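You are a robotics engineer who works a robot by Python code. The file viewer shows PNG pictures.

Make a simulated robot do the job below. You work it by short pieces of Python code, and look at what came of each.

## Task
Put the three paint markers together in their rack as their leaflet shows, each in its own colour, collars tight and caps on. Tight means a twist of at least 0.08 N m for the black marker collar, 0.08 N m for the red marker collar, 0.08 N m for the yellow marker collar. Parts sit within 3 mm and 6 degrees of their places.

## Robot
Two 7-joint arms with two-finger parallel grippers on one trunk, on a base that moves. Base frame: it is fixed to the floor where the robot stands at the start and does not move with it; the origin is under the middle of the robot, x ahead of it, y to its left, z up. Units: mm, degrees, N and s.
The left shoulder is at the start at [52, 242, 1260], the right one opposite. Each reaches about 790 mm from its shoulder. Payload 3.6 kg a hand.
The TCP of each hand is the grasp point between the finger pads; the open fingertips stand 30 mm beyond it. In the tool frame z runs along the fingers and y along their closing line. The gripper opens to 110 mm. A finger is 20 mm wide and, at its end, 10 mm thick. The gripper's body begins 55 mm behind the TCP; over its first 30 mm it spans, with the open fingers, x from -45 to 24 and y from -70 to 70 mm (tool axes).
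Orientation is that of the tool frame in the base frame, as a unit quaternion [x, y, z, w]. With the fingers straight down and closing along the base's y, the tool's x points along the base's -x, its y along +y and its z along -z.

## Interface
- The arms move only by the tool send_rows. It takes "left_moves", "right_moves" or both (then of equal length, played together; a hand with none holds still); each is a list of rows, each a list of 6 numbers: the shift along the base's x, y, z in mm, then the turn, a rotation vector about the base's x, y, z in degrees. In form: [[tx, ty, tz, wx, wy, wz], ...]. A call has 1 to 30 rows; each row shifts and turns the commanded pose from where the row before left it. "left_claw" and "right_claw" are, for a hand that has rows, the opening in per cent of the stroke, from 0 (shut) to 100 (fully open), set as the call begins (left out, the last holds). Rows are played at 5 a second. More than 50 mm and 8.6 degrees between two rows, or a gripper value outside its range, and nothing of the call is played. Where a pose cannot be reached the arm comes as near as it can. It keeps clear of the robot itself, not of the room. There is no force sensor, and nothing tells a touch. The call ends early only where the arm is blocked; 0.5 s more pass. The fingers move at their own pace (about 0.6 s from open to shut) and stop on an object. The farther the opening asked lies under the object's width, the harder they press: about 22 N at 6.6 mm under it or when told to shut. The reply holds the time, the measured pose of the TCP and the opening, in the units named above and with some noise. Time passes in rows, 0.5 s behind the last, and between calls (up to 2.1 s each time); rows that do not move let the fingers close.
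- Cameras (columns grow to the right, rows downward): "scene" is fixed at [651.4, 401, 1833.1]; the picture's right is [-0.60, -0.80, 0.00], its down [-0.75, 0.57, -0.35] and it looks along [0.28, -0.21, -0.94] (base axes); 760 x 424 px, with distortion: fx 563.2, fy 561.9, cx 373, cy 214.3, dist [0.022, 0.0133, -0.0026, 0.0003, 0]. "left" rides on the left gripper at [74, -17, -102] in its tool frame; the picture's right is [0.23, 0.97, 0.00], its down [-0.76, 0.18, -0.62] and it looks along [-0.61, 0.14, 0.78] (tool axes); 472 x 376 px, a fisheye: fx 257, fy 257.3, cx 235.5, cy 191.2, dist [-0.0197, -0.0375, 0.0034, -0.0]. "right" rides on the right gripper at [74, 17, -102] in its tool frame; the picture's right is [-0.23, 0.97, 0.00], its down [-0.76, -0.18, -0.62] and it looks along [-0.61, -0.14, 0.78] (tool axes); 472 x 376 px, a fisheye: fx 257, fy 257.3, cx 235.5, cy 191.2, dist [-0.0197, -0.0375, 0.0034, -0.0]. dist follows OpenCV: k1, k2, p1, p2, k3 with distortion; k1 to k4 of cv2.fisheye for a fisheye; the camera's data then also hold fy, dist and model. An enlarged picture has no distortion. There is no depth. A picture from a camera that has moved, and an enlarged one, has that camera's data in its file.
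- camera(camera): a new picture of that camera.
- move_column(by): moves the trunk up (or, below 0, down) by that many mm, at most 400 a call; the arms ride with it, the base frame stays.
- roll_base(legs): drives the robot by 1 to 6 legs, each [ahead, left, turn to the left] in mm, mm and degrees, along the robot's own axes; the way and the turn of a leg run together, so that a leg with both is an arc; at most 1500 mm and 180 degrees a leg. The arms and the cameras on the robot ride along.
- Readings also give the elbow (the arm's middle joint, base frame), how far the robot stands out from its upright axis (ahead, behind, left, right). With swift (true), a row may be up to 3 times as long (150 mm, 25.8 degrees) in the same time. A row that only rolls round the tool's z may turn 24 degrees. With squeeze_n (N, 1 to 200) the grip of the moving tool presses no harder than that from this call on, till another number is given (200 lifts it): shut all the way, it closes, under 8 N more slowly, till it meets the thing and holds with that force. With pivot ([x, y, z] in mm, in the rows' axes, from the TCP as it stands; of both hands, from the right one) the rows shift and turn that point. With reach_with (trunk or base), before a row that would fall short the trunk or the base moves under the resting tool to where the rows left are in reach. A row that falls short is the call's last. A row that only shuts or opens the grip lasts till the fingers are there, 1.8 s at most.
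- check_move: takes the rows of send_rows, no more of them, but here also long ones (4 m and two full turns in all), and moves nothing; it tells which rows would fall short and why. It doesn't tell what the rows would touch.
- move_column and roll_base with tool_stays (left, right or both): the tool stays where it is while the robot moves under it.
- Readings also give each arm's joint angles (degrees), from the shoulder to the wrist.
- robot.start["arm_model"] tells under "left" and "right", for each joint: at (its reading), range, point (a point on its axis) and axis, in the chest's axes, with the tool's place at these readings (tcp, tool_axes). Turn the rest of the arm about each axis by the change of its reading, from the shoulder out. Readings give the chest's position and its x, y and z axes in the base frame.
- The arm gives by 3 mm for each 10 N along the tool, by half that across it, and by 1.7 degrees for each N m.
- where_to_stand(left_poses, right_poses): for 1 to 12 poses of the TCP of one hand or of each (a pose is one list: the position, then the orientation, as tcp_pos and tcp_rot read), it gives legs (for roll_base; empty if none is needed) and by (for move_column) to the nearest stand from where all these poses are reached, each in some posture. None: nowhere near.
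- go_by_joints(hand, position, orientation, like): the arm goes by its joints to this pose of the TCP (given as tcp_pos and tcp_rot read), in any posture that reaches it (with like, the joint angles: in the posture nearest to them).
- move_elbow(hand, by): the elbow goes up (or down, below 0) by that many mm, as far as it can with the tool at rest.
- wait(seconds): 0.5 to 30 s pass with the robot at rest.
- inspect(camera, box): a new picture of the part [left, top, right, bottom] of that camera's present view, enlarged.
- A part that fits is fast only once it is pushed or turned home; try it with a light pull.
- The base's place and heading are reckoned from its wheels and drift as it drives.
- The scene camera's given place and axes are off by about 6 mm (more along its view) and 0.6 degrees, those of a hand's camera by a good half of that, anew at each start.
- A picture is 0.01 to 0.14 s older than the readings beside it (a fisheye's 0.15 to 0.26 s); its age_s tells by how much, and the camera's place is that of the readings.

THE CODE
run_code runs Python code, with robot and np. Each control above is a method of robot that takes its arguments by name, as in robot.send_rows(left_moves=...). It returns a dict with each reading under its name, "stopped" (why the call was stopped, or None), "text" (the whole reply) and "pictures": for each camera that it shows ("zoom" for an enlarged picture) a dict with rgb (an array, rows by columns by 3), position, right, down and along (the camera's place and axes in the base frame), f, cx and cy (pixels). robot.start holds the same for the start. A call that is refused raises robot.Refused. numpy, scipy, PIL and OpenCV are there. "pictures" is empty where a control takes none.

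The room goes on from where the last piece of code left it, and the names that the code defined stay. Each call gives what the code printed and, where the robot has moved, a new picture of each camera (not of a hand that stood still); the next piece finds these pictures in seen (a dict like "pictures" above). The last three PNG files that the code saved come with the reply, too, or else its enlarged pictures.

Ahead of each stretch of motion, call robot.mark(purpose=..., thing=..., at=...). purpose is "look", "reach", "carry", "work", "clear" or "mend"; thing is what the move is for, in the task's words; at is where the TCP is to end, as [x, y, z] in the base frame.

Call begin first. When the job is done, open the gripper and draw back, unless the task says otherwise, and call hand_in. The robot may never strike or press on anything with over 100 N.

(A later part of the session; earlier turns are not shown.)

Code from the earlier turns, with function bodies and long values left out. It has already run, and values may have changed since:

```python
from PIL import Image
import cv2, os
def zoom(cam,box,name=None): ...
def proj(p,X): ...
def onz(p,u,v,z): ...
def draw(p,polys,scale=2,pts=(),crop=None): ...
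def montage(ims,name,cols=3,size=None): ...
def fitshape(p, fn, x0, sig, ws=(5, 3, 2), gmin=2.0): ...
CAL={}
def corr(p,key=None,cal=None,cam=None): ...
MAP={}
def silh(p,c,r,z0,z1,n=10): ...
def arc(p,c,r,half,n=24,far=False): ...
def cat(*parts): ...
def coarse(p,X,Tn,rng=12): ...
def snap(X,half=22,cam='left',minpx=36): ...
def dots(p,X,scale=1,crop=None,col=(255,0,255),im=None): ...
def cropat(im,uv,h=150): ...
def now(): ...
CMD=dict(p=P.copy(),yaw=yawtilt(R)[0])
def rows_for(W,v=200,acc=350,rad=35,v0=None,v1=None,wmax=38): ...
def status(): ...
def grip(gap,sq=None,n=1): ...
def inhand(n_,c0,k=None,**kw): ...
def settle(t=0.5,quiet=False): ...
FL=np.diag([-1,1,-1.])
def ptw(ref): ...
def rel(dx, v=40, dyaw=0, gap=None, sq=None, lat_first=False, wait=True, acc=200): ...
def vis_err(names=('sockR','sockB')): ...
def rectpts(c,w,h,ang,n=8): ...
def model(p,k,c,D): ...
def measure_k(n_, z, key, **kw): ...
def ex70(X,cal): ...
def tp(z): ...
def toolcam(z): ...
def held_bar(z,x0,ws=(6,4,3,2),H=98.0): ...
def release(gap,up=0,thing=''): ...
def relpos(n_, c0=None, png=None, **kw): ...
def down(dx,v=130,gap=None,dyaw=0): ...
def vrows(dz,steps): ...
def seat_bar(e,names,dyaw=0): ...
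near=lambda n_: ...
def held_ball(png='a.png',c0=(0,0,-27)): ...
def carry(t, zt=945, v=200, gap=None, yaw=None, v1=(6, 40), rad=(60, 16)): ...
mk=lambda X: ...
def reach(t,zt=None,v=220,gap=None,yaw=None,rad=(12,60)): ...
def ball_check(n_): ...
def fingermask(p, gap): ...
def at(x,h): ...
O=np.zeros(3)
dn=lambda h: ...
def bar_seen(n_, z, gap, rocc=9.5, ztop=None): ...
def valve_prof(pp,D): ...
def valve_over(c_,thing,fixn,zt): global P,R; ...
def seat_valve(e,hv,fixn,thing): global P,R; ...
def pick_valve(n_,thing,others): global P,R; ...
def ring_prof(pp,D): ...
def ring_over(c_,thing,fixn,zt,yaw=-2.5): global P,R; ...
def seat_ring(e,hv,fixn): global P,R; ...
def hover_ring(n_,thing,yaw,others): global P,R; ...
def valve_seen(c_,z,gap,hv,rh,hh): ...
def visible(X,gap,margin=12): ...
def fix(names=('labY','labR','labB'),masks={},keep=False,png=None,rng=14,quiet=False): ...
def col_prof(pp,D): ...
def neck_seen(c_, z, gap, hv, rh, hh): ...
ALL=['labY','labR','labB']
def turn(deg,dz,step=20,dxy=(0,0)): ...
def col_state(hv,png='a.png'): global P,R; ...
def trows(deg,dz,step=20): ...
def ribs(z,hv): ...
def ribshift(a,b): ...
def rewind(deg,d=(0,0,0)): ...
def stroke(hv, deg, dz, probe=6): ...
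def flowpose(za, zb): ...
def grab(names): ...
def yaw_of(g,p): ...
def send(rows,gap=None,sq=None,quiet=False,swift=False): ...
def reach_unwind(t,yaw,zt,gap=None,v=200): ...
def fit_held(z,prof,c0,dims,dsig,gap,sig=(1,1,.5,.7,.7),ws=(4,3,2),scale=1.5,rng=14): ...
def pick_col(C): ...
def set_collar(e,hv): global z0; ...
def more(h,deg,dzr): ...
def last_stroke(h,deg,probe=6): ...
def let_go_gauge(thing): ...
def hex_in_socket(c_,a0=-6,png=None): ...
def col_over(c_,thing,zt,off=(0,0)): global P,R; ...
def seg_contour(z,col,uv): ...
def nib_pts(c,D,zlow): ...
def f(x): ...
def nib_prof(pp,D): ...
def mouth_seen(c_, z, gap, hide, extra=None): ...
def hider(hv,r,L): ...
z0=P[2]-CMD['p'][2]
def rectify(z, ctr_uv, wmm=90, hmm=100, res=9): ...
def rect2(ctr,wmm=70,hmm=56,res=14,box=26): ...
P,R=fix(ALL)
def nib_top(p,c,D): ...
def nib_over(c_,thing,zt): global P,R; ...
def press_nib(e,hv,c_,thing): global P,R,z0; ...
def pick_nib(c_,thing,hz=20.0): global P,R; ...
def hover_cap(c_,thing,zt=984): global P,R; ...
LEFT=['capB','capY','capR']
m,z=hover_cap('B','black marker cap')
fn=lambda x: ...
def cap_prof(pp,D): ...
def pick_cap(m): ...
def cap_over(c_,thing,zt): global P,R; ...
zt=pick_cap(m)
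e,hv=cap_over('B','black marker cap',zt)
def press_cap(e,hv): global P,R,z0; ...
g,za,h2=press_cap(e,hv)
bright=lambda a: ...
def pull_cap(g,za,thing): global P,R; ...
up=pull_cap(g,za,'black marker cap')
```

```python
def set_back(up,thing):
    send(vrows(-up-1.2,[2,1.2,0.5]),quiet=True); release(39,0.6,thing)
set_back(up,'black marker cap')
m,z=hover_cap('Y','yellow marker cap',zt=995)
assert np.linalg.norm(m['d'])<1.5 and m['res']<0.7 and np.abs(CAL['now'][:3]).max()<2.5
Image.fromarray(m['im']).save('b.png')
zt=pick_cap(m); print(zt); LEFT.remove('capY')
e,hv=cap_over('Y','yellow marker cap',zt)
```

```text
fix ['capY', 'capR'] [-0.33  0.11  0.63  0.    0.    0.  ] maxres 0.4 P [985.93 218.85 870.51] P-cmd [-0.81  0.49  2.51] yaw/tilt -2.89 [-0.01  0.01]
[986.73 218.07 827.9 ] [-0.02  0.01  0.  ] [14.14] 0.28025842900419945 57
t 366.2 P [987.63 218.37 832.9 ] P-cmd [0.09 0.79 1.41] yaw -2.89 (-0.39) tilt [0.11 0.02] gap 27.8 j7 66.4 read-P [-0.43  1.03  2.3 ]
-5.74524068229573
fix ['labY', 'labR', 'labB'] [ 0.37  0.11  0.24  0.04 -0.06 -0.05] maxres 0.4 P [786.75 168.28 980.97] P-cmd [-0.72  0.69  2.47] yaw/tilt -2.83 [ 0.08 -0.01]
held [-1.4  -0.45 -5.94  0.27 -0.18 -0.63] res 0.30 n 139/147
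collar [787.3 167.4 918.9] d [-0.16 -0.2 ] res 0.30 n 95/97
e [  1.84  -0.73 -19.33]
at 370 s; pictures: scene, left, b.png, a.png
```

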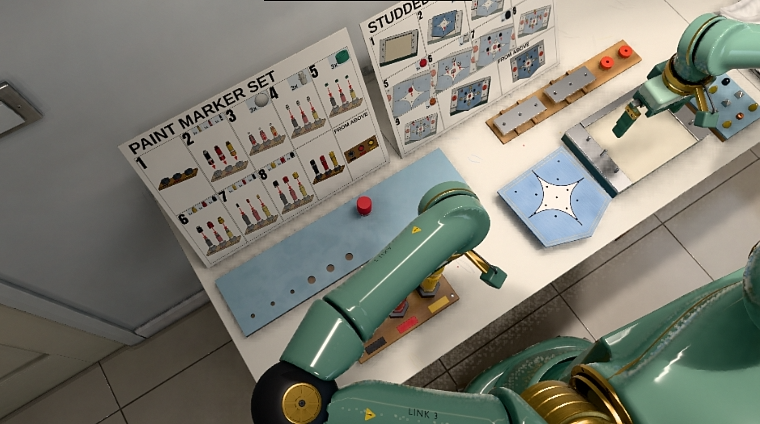

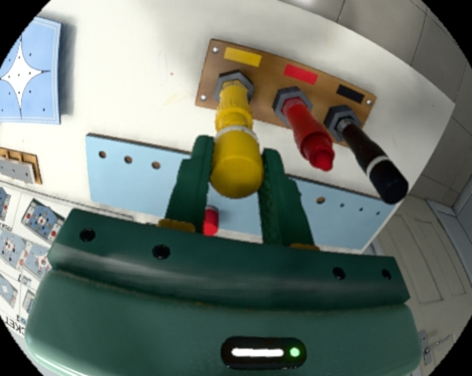

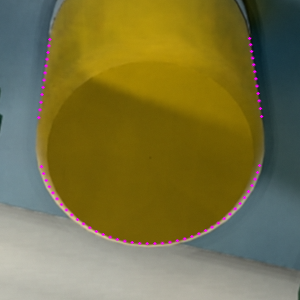

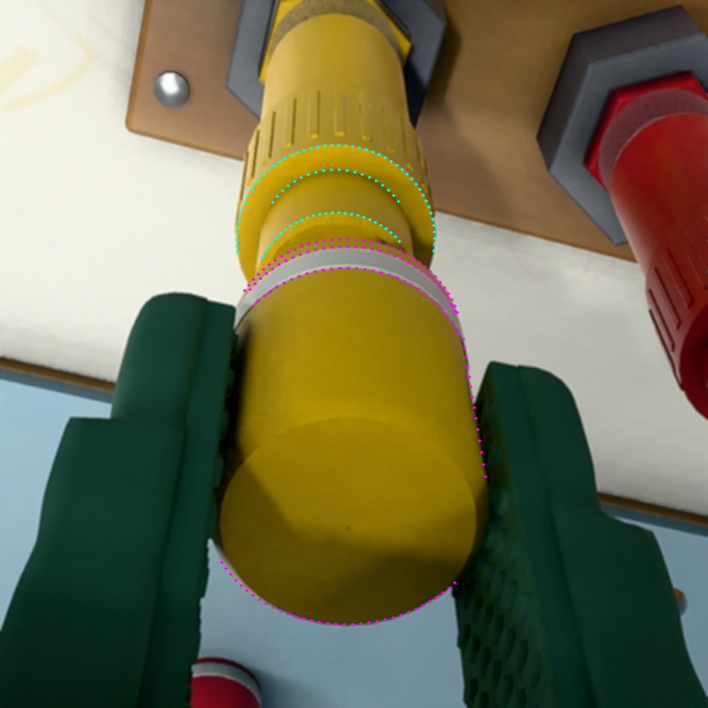

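```python
def cap_prof(pp,D):
    return cat(silh(pp,O,14.4,-3,-33,14),arc(pp,dn(36.3+D[0]),14.4,70,40),arc(pp,dn(34.25+D[0]),14.4,65,36),arc(pp,dn(28.35+D[0]),14.4,65,36))
def cap_err(c_,hv):
    zn=zoom('left',[180,85,295,215])
    hv,im=fit_held(zn,cap_prof,[hv[0],hv[1],zt],[-0.15],[.02],27,sig=(1,1,.05,.4,.2),ws=(3,2.5,2),rng=8)
    C,X=mouth_seen(c_,zn,27,hider(hv,14.4,36.6)); Image.fromarray(dots(corr(zn,'now'),X,1.2,col=(0,255,255),im=cv2.resize(im,None,fx=.8,fy=.8,interpolation=cv2.INTER_AREA))).save('b.png')
    e=C-(P+R@FL@at(hv,36.8)); print('e',e); return e,hv
e,hv=cap_err('Y',hv)
assert np.linalg.norm(e[:2]-[1.7,-0.7])<0.6
g,za,h2=press_cap(e,hv)
assert abs(P[2]+h2[2]-36.8-903.4)<1.0
up=pull_cap(g,za,'yellow marker cap')
```

```text
held [-1.19 -0.34 -5.74  0.1   0.02 -0.15] res 0.27 n 116/117
collar [787.3  167.39 918.9 ] d [-0.16 -0.2 ] res 0.32 n 95/97
e [  1.76  -0.73 -19.53]
give 1.3881384388450897
fix ['labY', 'labR', 'labB'] [-0.76  0.02  0.21  0.03  0.08  0.01] maxres 0.3 P [789.02 166.71 946.4 ] P-cmd [-0.21 -0.15  9.98] yaw/tilt -2.87 [ 0.06 -0.06]
held [-1.32 -0.43 -5.53  0.38  0.07 -0.15] res 0.38 n 107/116
give 7.509416246742148 cap foot z 904.0681489207094
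fix ['labY', 'labR', 'labB'] [-0.43 -0.27 -0.28 -0.04  0.06 -0.03] maxres 0.3 P [789.5  167.27 949.56] P-cmd [0.27 0.41 3.03] yaw/tilt -2.81 [-0.01  0.12]
hand rose 3.155535674801854
at 375 s; pictures: scene, left, b.png, a.png
```

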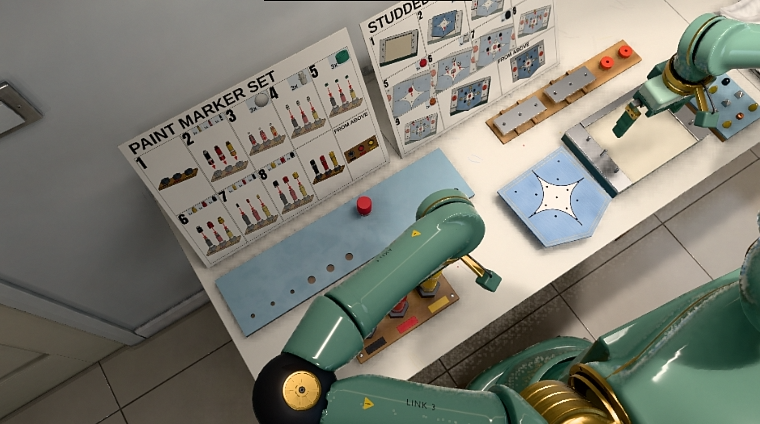

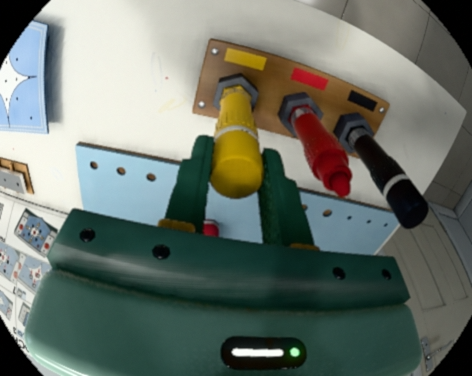

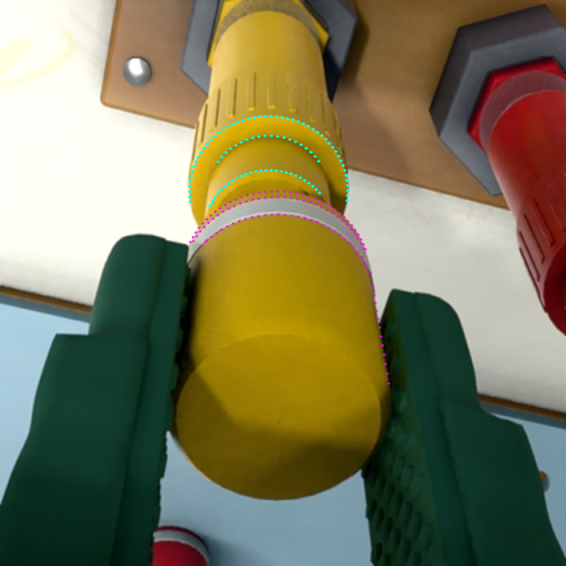

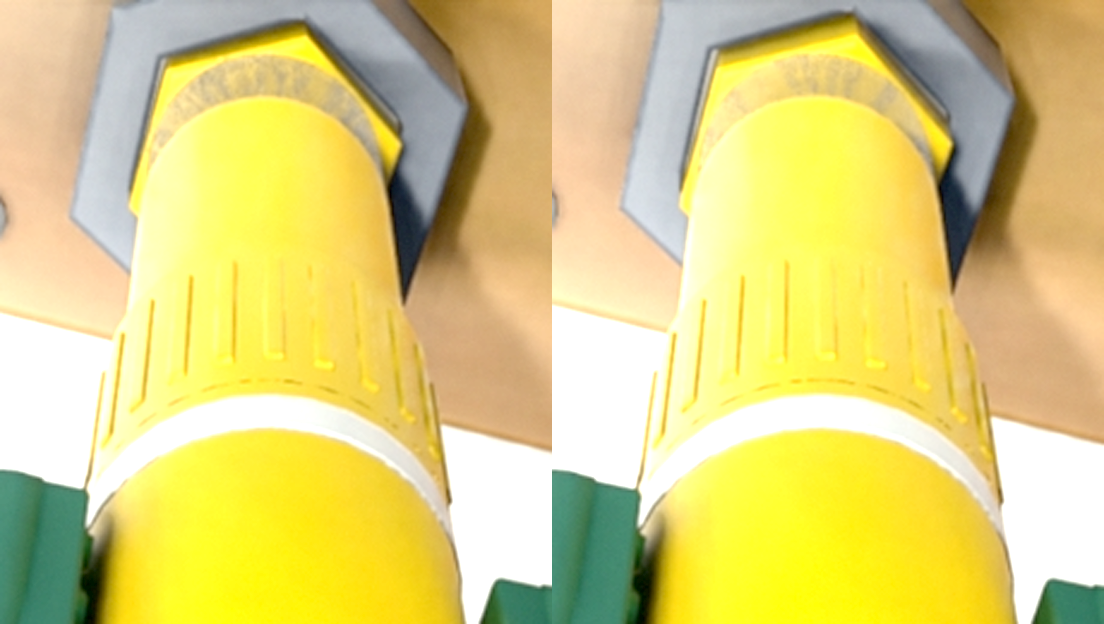

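```python
set_back(up,'yellow marker cap')
m,z=hover_cap('R','red marker cap',zt=995)
assert np.linalg.norm(m['d'])<1.5 and m['res']<0.7 and np.abs(CAL['now'][:3]).max()<2.5
zt=pick_cap(m); print(zt); LEFT.remove('capR')
e,hv=cap_over('R','red marker cap',zt)
e,hv=cap_err('R',hv)
```

```text
fix ['capR'] [ 0.18 -0.03  0.09 -0.   -0.02 -0.  ] maxres 0.0 P [985.5  166.91 870.63] P-cmd [0.65 1.05 2.63] yaw/tilt -2.85 [0.19 0.08]
[984.81 165.56 827.91] [-0.03 -0.    0.  ] [14.05] 0.26343879841648155 54
t 381.6 P [984.06 165.02 834.25] P-cmd [-0.1   0.5   2.88] yaw -2.91 (-0.41) tilt [0.15 0.07] gap 28.0 j7 72.6 read-P [ 0.94 -0.52  0.35]
-6.253134691169635
fix ['labY', 'labR', 'labB'] [ 0.33  0.38  0.37  0.05 -0.05  0.05] maxres 0.4 P [792.66 238.79 980.83] P-cmd [-0.37  1.36  2.33] yaw/tilt -2.86 [ 0.22 -0.09]
held [ 0.36 -0.18 -6.15 -0.06 -0.09 -0.1 ] res 0.33 n 114/114
collar [792.87 236.98 918.9 ] d [-0.16 -0.44] res 0.24 n 105/107
e [ -0.26  -1.73 -18.98]
held [ 0.41 -0.16 -6.25 -0.08 -0.03 -0.15] res 0.31 n 113/113
collar [792.87 236.98 918.9 ] d [-0.16 -0.44] res 0.24 n 103/105
e [ -0.27  -1.74 -18.88]
at 385 s; pictures: scene, left, a.png, b.png
```

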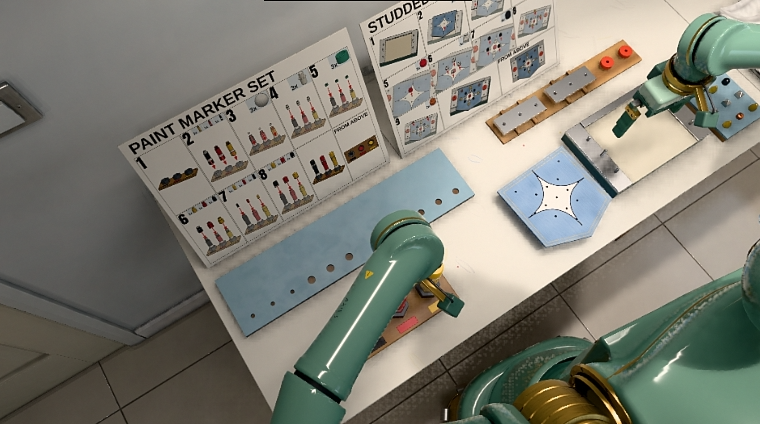

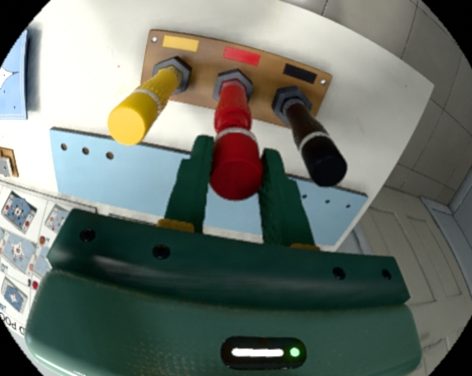

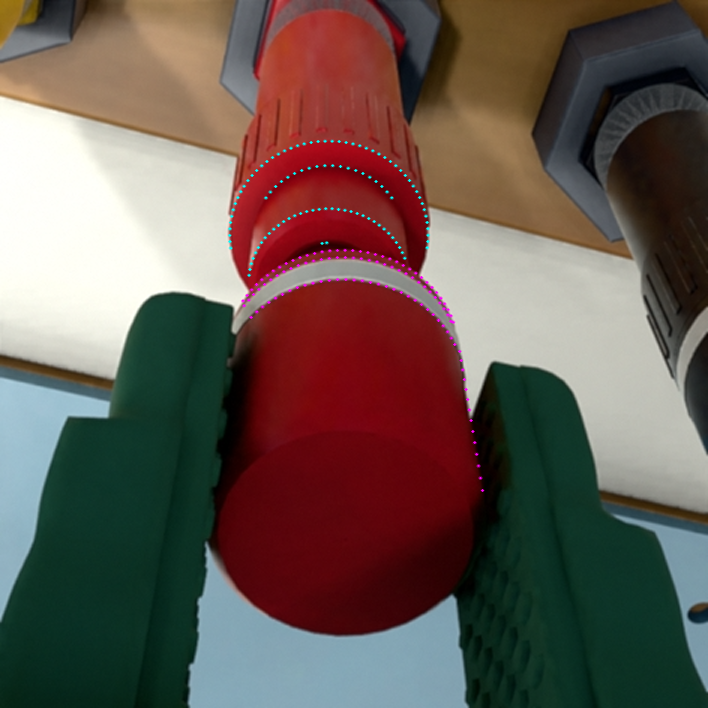

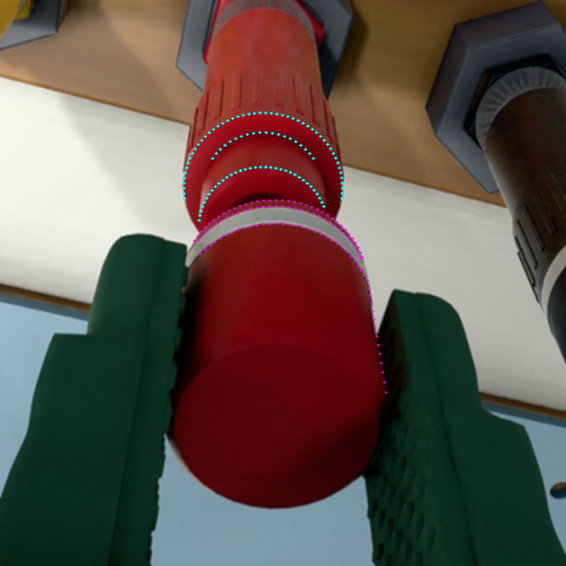

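```python
g,za,h2=press_cap(e,hv)
assert abs(P[2]+h2[2]-36.8-903.6)<1.1
up=pull_cap(g,za,'red marker cap')
```

```text
give 0.4646817937996275
fix ['labY', 'labR', 'labB'] [-0.09 -0.49 -0.39 -0.07  0.02  0.  ] maxres 0.3 P [792.21 236.16 946.48] P-cmd [-0.55  0.48  9.42] yaw/tilt -2.83 [ 0.23 -0.25]
held [ 0.35 -0.22 -6.12  0.18  0.02 -0.15] res 0.37 n 107/113
give 7.083646857971303 cap foot z 903.5654911922122
fix ['labY', 'labR', 'labB'] [ 0.06  0.38 -0.54  0.04  0.   -0.01] maxres 0.5 P [792.39 236.66 949.72] P-cmd [-0.37  0.97  2.97] yaw/tilt -2.79 [ 0.1 -0.1]
hand rose 3.235390237031993
at 390 s; pictures: scene, left, a.png
```

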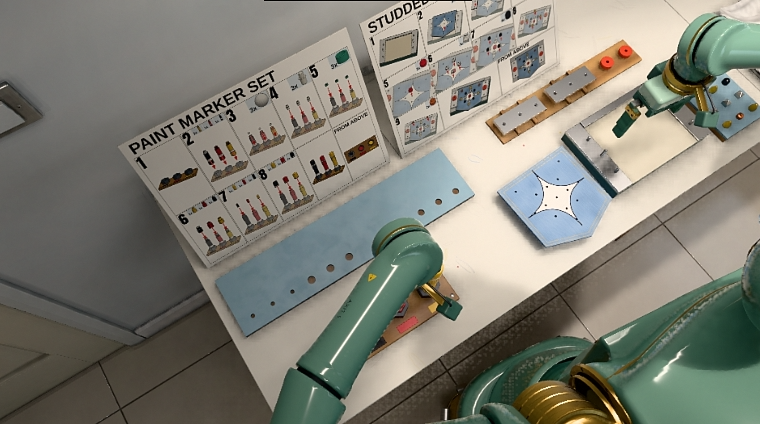

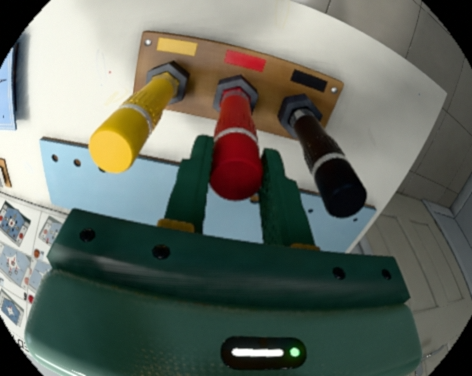

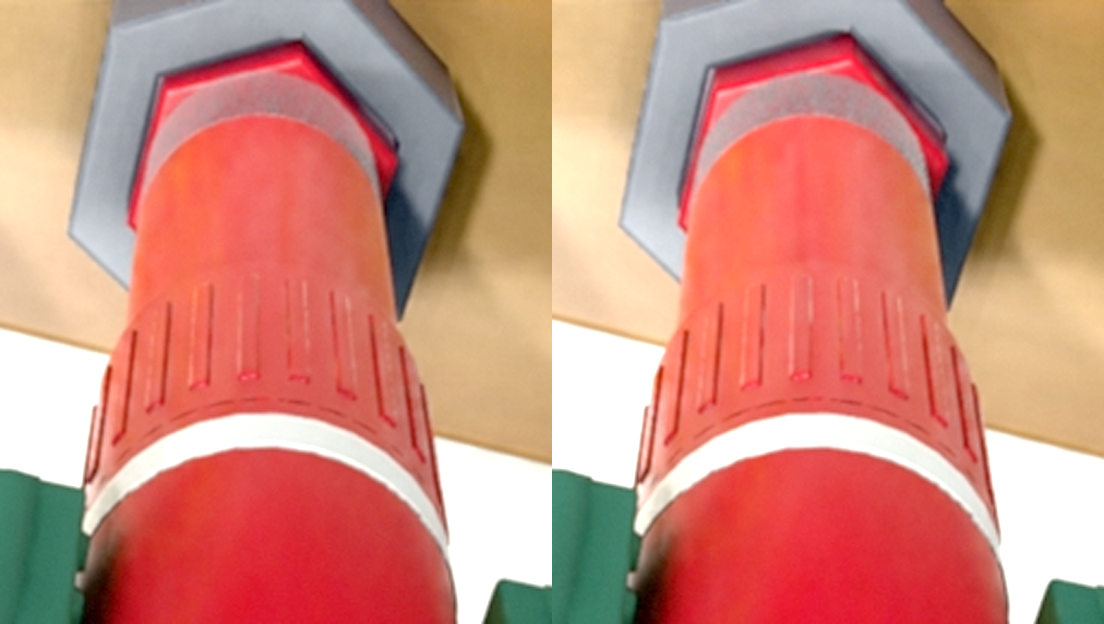

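```python
send(vrows(-up-1.2,[2,1.2,0.5]),quiet=True); release(60,0.6,'red marker cap')
t=[770,400,1050]
robot.mark(purpose='clear',thing='red marker cap',at=t)
rows=rows_for([[CMD['p'][0],CMD['p'][1],1025,CMD['yaw']],[*t,CMD['yaw']]],rad=30,v=200)
print(robot.check_move(left_moves=rows)['text'])
send(rows,quiet=True); settle()
P,R=fix(ALL)
ims=[]
for c_ in 'YRB':
    c0=np.r_[MAP['sock'+c_][:2],903.5+36.8]; z=snap(c0-[0,0,25],half=45); p=corr(z,'now')
    def fn(x):
        pp=dict(position=p['position']-np.r_[x[:2],x[2]]); X,Tn=cat(cap_prof(pp,[-0.15]),arc(pp,dn(0.3),14.3,70,30,far=True)); return X+x[:3],Tn
    sh=coarse(p,*fn(c0),8); c1=onz(p,*(proj(p,c0)[0]+sh),c0[2])
    x,res,nn=fitshape(p,fn,c1,[2,2,0.05],ws=(2.5,2)); print(c_,'cap off its place',x-c0,round(res,2),nn)
    ims.append(dots(p,fn(x)[0]))
montage(ims,'a.png')
zf=zoom('left',[40,30,220,200],'b.png')
zs=zoom('scene',[330,245,470,365],'c.png')
```

```text
every row is in reach
t 394.6 P [ 770.04  399.82 1052.8 ] P-cmd [ 0.04 -0.18  2.8 ] yaw -2.80 (-0.30) tilt [ 0.24 -0.11] gap 60.0 j7 96.5 read-P [0.06 1.48 0.1 ]
fix ['labY', 'labR', 'labB'] [-0.24  0.18  0.08  0.02  0.04 -0.02] maxres 0.6 P [ 769.74  400.01 1052.83] P-cmd [-0.26  0.01  2.83] yaw/tilt -2.81 [ 0.26 -0.07]
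Y cap off its place [ 0.15  0.27 -0.  ] 0.31 152
R cap off its place [ 0.02  0.21 -0.  ] 0.26 164
B cap off its place [-0.14  0.21 -0.01] 0.38 169
at 395 s; pictures: scene, left, a.png, b.png, c.png
```

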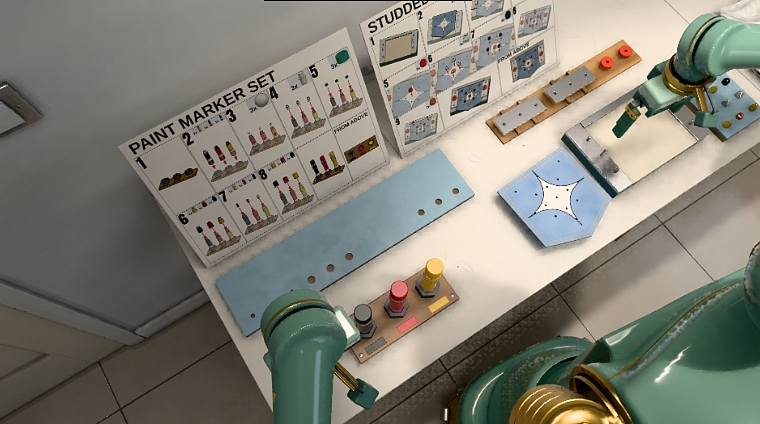

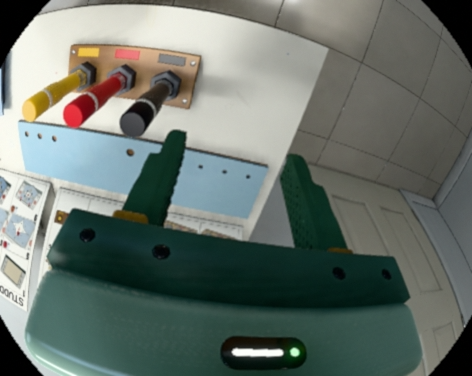

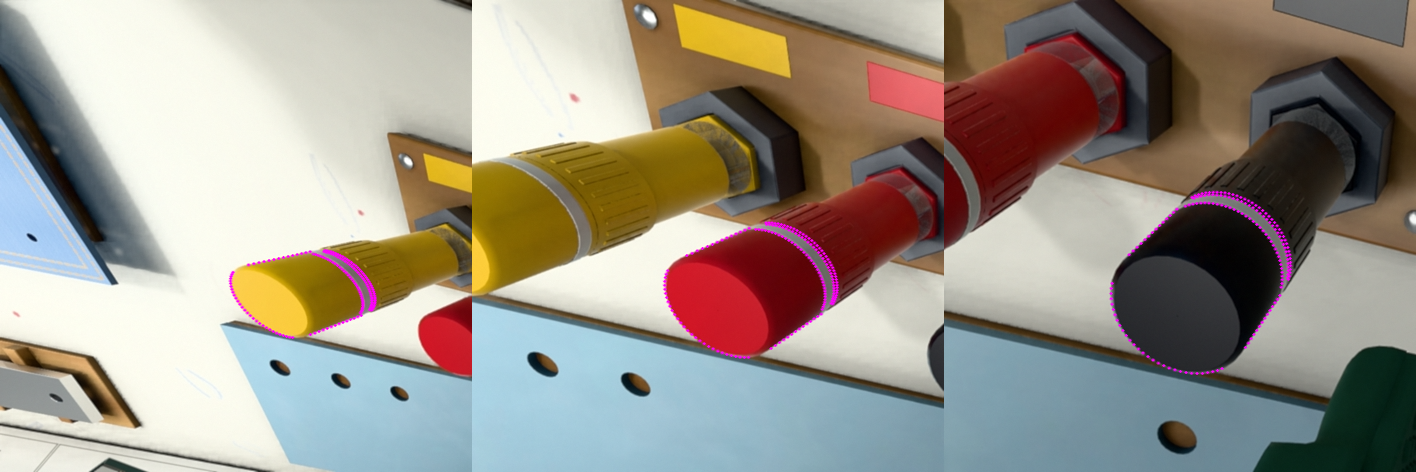

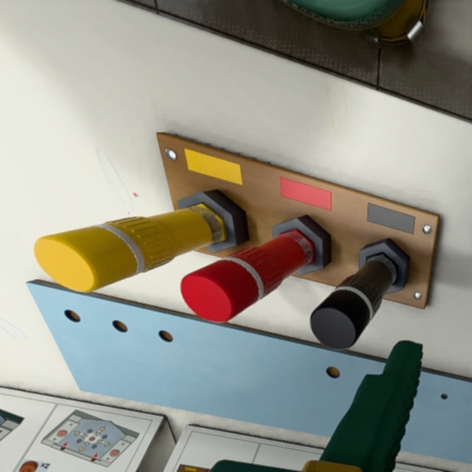

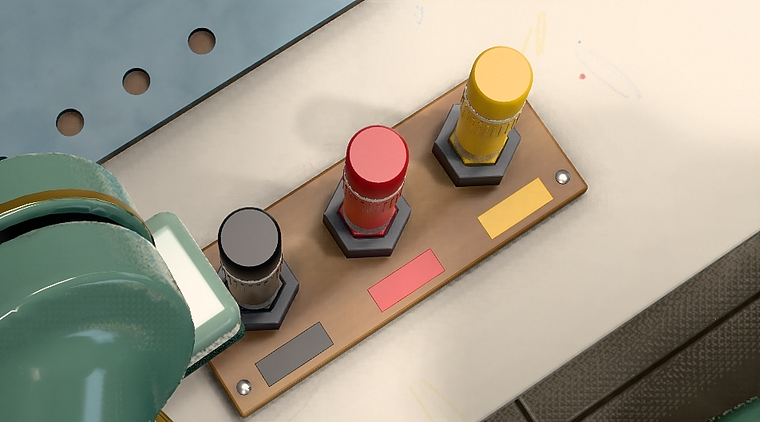

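```python
ims=[]
for c_ in 'YRB':
    im,z=hex_in_socket(c_); uv=proj(corr(z,'now'),MAP['sock'+c_])[0]*1.6; ims.append(bright(cropat(im,uv,220)))
montage(ims,'a.png')
```

```text
Y hex [787.12 168.78  -6.91] res 0.09 32 turned by -2.4
R hex [792.77 237.38  -6.41] res 0.33 28 turned by -1.9
B hex [798.32 307.12  -6.48] res 0.30 46 turned by -1.9
at 395 s; pictures: a.png
```

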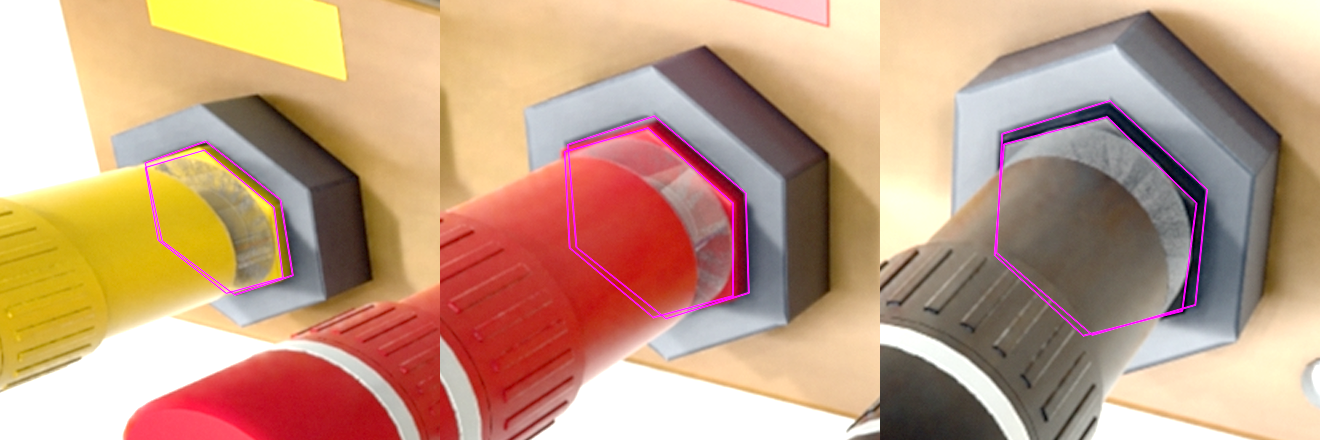

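Request:
hand_in()

```text
Handed in.
```

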